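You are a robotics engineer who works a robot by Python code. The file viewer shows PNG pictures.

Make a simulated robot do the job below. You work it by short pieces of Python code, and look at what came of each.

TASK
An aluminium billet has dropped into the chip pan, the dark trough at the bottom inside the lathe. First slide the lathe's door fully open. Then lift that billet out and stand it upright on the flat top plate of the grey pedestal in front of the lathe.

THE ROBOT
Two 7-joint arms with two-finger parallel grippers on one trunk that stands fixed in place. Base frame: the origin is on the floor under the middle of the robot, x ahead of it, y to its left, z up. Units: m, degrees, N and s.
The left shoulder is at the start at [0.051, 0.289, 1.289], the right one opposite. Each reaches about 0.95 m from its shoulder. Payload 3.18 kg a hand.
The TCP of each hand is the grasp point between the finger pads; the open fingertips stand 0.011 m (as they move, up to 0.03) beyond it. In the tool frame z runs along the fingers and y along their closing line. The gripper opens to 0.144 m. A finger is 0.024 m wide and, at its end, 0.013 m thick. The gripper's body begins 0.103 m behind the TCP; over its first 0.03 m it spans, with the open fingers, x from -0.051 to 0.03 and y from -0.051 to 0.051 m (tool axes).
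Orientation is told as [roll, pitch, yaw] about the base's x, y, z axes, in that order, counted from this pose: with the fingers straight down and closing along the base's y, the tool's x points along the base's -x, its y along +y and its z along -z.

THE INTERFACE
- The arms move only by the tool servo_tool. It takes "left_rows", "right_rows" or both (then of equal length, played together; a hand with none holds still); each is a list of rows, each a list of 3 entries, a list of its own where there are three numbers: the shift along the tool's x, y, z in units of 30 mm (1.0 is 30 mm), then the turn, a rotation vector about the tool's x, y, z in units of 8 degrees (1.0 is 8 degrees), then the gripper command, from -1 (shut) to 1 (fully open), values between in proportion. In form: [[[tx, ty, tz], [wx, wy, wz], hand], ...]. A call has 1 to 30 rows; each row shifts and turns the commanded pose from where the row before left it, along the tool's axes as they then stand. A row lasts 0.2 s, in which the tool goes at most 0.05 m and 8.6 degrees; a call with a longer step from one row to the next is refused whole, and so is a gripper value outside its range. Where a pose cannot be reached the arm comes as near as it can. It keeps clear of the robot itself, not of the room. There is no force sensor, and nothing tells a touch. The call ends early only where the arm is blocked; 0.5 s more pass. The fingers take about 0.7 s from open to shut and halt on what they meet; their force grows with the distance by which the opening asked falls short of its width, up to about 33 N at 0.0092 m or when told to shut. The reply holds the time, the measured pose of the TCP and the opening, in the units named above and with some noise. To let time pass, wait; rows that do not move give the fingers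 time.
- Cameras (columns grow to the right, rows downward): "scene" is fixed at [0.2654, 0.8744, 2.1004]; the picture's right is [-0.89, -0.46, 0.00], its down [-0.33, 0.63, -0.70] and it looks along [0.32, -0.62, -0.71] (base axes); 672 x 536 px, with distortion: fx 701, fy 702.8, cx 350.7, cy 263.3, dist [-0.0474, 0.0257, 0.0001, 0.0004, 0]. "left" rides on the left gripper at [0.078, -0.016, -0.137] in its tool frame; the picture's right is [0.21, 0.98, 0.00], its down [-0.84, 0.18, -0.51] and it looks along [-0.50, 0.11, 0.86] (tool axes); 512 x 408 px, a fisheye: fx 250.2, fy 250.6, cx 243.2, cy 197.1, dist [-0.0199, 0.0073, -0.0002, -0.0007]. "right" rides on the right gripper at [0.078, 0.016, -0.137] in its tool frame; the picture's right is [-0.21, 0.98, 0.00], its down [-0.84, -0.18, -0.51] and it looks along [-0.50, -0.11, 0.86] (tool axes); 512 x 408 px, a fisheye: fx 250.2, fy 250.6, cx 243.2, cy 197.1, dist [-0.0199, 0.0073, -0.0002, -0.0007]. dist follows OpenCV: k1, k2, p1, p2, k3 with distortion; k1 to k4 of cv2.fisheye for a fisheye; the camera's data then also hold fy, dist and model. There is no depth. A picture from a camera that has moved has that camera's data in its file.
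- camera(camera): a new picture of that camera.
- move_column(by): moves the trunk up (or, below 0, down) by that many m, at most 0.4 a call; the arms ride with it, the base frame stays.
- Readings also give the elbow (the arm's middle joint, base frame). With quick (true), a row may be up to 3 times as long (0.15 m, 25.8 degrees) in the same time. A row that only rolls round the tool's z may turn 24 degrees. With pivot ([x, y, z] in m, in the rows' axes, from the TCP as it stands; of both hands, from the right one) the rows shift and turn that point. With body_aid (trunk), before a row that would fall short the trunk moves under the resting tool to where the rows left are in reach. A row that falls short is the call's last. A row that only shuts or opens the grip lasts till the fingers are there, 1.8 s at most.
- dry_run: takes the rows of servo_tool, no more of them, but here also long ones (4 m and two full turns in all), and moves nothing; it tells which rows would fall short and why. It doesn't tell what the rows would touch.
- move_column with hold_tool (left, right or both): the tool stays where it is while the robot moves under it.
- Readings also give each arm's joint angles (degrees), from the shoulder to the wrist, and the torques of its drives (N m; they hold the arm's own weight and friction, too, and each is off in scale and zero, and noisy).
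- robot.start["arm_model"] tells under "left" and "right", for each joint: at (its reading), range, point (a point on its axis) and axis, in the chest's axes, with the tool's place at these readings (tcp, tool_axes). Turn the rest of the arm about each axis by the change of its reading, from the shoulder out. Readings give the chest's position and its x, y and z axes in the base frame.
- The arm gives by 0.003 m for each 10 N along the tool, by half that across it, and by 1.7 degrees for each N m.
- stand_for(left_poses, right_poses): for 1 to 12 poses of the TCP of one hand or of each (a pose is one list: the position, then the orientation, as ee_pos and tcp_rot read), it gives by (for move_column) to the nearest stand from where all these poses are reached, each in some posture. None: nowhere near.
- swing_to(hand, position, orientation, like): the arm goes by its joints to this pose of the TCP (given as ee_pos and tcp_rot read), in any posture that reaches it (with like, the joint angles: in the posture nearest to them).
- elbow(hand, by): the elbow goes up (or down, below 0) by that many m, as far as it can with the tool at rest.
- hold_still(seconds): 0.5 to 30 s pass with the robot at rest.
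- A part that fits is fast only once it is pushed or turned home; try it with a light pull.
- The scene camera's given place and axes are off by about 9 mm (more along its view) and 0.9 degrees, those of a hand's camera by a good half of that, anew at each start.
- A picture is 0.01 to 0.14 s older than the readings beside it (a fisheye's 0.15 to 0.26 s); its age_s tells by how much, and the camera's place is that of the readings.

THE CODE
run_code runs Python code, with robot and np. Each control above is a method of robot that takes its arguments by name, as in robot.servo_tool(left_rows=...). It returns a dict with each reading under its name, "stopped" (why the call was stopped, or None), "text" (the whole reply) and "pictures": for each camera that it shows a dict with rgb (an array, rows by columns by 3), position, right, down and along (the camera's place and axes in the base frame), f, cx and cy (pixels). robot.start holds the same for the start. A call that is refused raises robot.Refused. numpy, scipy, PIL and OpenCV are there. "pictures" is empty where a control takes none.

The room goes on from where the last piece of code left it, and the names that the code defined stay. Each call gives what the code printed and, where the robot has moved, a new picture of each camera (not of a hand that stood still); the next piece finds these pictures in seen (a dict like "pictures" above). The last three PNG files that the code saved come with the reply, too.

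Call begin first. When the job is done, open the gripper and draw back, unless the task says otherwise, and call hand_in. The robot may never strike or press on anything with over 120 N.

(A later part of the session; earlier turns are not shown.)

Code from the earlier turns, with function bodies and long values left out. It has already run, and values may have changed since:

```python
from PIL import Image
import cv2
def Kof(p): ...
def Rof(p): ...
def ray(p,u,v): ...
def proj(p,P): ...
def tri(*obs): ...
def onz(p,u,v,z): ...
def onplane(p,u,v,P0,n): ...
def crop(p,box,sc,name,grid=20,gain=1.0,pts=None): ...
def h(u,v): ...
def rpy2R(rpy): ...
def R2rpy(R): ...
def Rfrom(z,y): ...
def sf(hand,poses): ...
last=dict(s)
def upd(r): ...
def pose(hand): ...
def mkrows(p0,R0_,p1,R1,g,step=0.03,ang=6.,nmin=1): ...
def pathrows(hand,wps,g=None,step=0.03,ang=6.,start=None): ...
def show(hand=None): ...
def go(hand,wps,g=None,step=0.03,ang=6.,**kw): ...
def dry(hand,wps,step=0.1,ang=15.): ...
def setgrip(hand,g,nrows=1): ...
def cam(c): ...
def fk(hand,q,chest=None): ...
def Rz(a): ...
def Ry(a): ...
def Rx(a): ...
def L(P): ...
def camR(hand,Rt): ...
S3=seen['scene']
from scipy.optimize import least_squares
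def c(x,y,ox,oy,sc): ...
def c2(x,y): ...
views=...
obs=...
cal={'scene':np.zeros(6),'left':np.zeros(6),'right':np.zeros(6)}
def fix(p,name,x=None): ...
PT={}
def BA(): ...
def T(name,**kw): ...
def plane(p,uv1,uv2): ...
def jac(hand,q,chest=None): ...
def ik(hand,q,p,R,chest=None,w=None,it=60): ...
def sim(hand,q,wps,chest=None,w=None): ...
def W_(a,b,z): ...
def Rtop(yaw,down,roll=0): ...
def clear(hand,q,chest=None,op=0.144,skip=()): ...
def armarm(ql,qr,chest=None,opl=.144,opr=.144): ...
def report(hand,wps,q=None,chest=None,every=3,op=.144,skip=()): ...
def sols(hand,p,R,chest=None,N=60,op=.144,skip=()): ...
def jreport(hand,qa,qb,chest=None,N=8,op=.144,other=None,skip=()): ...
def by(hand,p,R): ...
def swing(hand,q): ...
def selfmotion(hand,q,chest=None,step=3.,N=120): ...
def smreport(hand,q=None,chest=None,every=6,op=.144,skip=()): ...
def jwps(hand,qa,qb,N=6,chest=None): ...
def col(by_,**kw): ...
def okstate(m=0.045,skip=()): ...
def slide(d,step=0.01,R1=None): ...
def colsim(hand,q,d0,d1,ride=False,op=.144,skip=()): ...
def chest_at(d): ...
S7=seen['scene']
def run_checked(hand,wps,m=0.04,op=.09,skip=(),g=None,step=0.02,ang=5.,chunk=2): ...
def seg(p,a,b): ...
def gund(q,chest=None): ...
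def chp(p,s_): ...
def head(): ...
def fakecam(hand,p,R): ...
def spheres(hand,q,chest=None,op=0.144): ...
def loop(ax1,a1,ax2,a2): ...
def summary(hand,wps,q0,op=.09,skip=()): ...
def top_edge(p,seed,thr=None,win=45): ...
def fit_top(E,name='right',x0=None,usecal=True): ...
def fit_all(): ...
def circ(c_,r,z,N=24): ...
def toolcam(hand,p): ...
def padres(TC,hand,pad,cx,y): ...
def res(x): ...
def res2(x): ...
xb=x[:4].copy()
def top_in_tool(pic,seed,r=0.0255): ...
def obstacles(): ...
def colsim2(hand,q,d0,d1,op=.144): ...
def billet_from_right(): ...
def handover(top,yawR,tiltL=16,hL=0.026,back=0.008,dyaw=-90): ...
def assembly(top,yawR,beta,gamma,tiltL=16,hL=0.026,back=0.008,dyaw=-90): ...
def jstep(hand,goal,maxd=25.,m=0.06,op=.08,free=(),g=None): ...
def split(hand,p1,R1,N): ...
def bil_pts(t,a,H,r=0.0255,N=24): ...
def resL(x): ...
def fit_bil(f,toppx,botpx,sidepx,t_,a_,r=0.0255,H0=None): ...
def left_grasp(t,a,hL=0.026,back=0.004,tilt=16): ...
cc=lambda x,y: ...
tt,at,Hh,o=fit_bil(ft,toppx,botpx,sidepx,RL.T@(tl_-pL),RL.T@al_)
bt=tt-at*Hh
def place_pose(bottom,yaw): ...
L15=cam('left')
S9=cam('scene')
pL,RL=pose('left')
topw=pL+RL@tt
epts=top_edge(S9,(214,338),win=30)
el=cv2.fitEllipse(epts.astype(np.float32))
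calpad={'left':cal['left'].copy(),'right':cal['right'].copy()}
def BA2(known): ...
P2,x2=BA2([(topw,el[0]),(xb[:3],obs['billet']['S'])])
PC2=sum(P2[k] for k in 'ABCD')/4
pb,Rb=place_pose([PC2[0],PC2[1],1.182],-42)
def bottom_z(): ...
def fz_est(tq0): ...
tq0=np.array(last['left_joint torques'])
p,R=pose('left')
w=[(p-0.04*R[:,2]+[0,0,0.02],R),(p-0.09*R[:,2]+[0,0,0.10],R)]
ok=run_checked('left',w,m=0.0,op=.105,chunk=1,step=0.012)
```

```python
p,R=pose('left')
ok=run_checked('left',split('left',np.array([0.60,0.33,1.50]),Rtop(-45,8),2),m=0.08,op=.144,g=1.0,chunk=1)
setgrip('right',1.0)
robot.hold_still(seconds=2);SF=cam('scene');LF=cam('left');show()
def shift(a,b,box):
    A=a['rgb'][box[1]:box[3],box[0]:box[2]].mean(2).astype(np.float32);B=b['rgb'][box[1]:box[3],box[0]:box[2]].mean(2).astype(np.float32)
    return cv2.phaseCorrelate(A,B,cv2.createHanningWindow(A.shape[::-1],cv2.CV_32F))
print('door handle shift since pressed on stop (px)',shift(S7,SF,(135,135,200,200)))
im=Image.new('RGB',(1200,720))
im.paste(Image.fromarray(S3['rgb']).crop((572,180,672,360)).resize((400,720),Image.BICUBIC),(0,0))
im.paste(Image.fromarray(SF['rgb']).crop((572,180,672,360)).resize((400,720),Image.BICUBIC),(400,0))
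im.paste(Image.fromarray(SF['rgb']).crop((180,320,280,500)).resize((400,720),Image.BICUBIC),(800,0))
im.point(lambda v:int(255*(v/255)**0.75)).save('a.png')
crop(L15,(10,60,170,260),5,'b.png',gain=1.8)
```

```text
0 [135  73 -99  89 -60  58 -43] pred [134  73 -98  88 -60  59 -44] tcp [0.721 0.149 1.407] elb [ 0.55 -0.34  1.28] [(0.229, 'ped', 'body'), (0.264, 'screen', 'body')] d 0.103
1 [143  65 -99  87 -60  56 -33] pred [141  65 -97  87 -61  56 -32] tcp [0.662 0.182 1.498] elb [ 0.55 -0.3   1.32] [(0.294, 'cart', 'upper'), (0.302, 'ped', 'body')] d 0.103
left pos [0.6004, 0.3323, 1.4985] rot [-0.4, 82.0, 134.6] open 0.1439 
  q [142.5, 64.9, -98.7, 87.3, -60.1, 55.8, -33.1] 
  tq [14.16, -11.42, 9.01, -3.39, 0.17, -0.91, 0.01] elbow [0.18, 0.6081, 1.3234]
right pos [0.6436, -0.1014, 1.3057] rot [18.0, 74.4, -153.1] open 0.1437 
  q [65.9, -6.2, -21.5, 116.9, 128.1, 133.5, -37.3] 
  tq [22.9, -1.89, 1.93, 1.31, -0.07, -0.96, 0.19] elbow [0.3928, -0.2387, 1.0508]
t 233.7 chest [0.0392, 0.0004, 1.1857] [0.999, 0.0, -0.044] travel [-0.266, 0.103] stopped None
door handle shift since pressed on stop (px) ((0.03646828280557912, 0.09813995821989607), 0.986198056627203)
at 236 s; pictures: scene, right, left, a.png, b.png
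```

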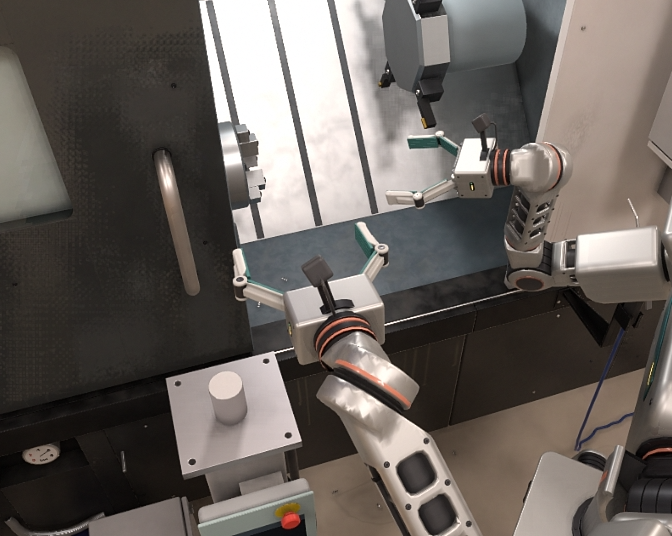

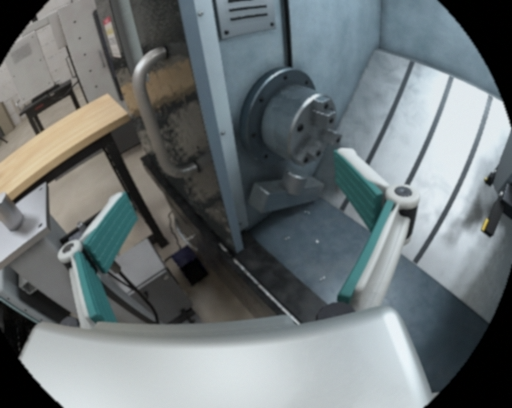

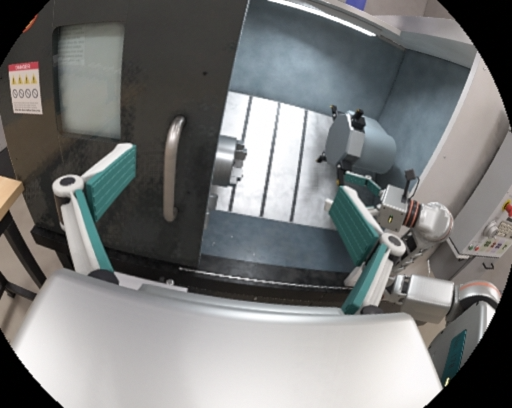

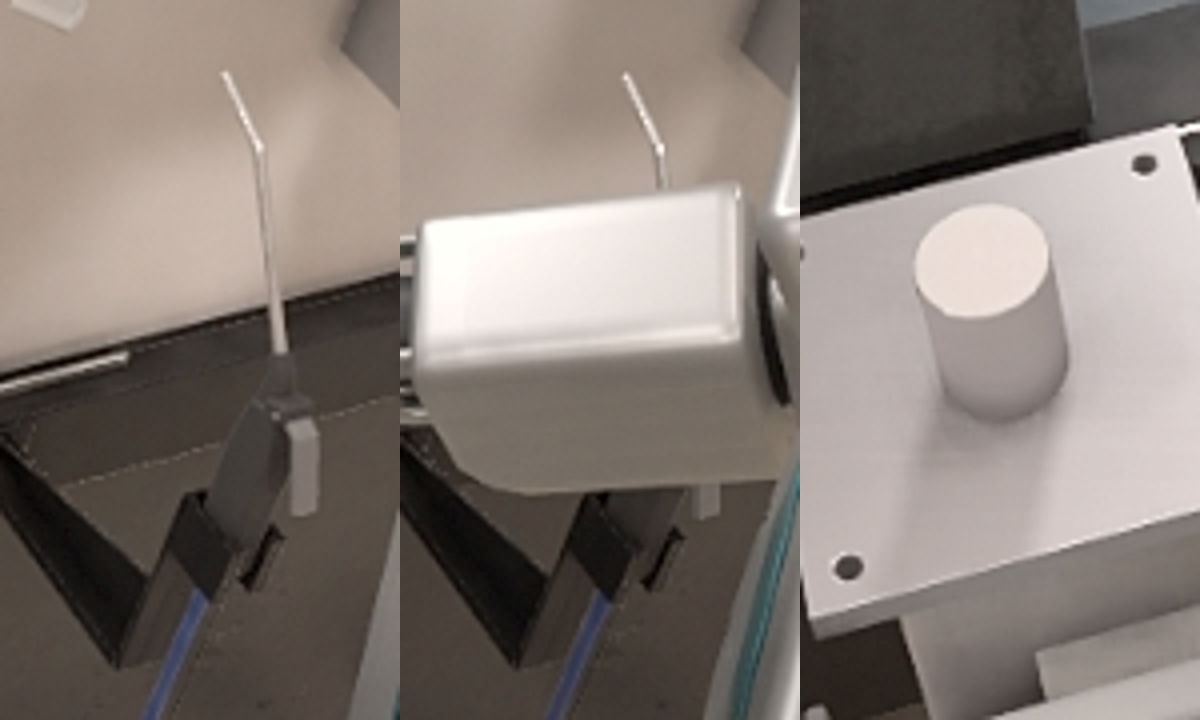

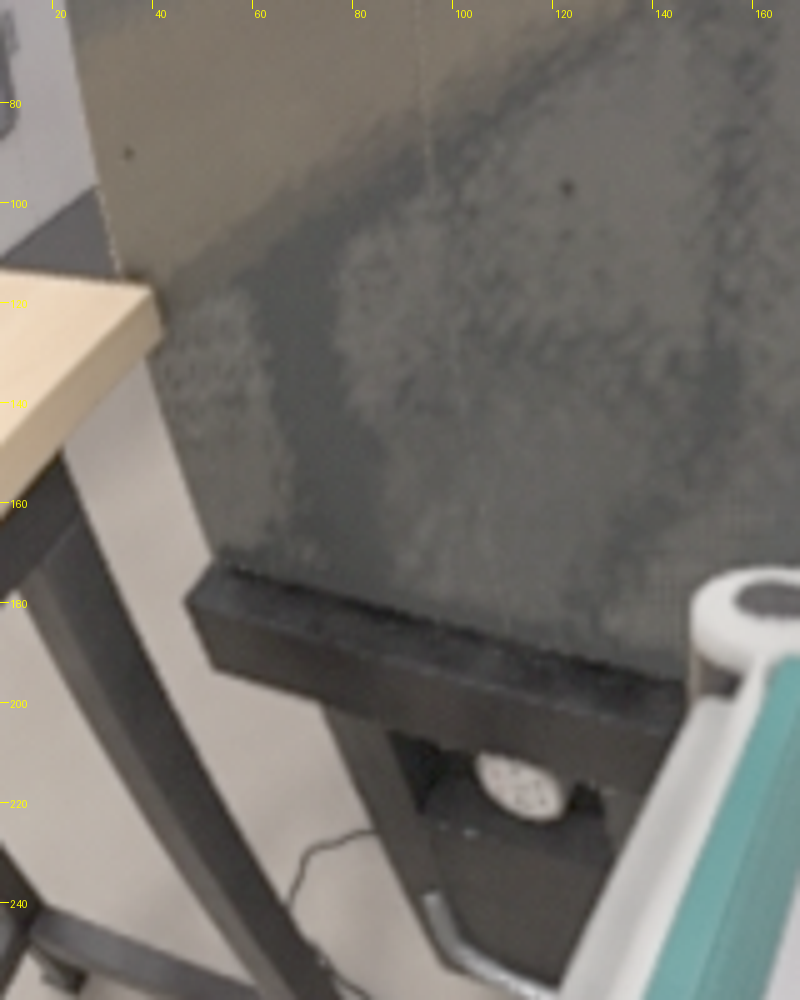

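Request:
hand_in()

```text
Handed in.
```

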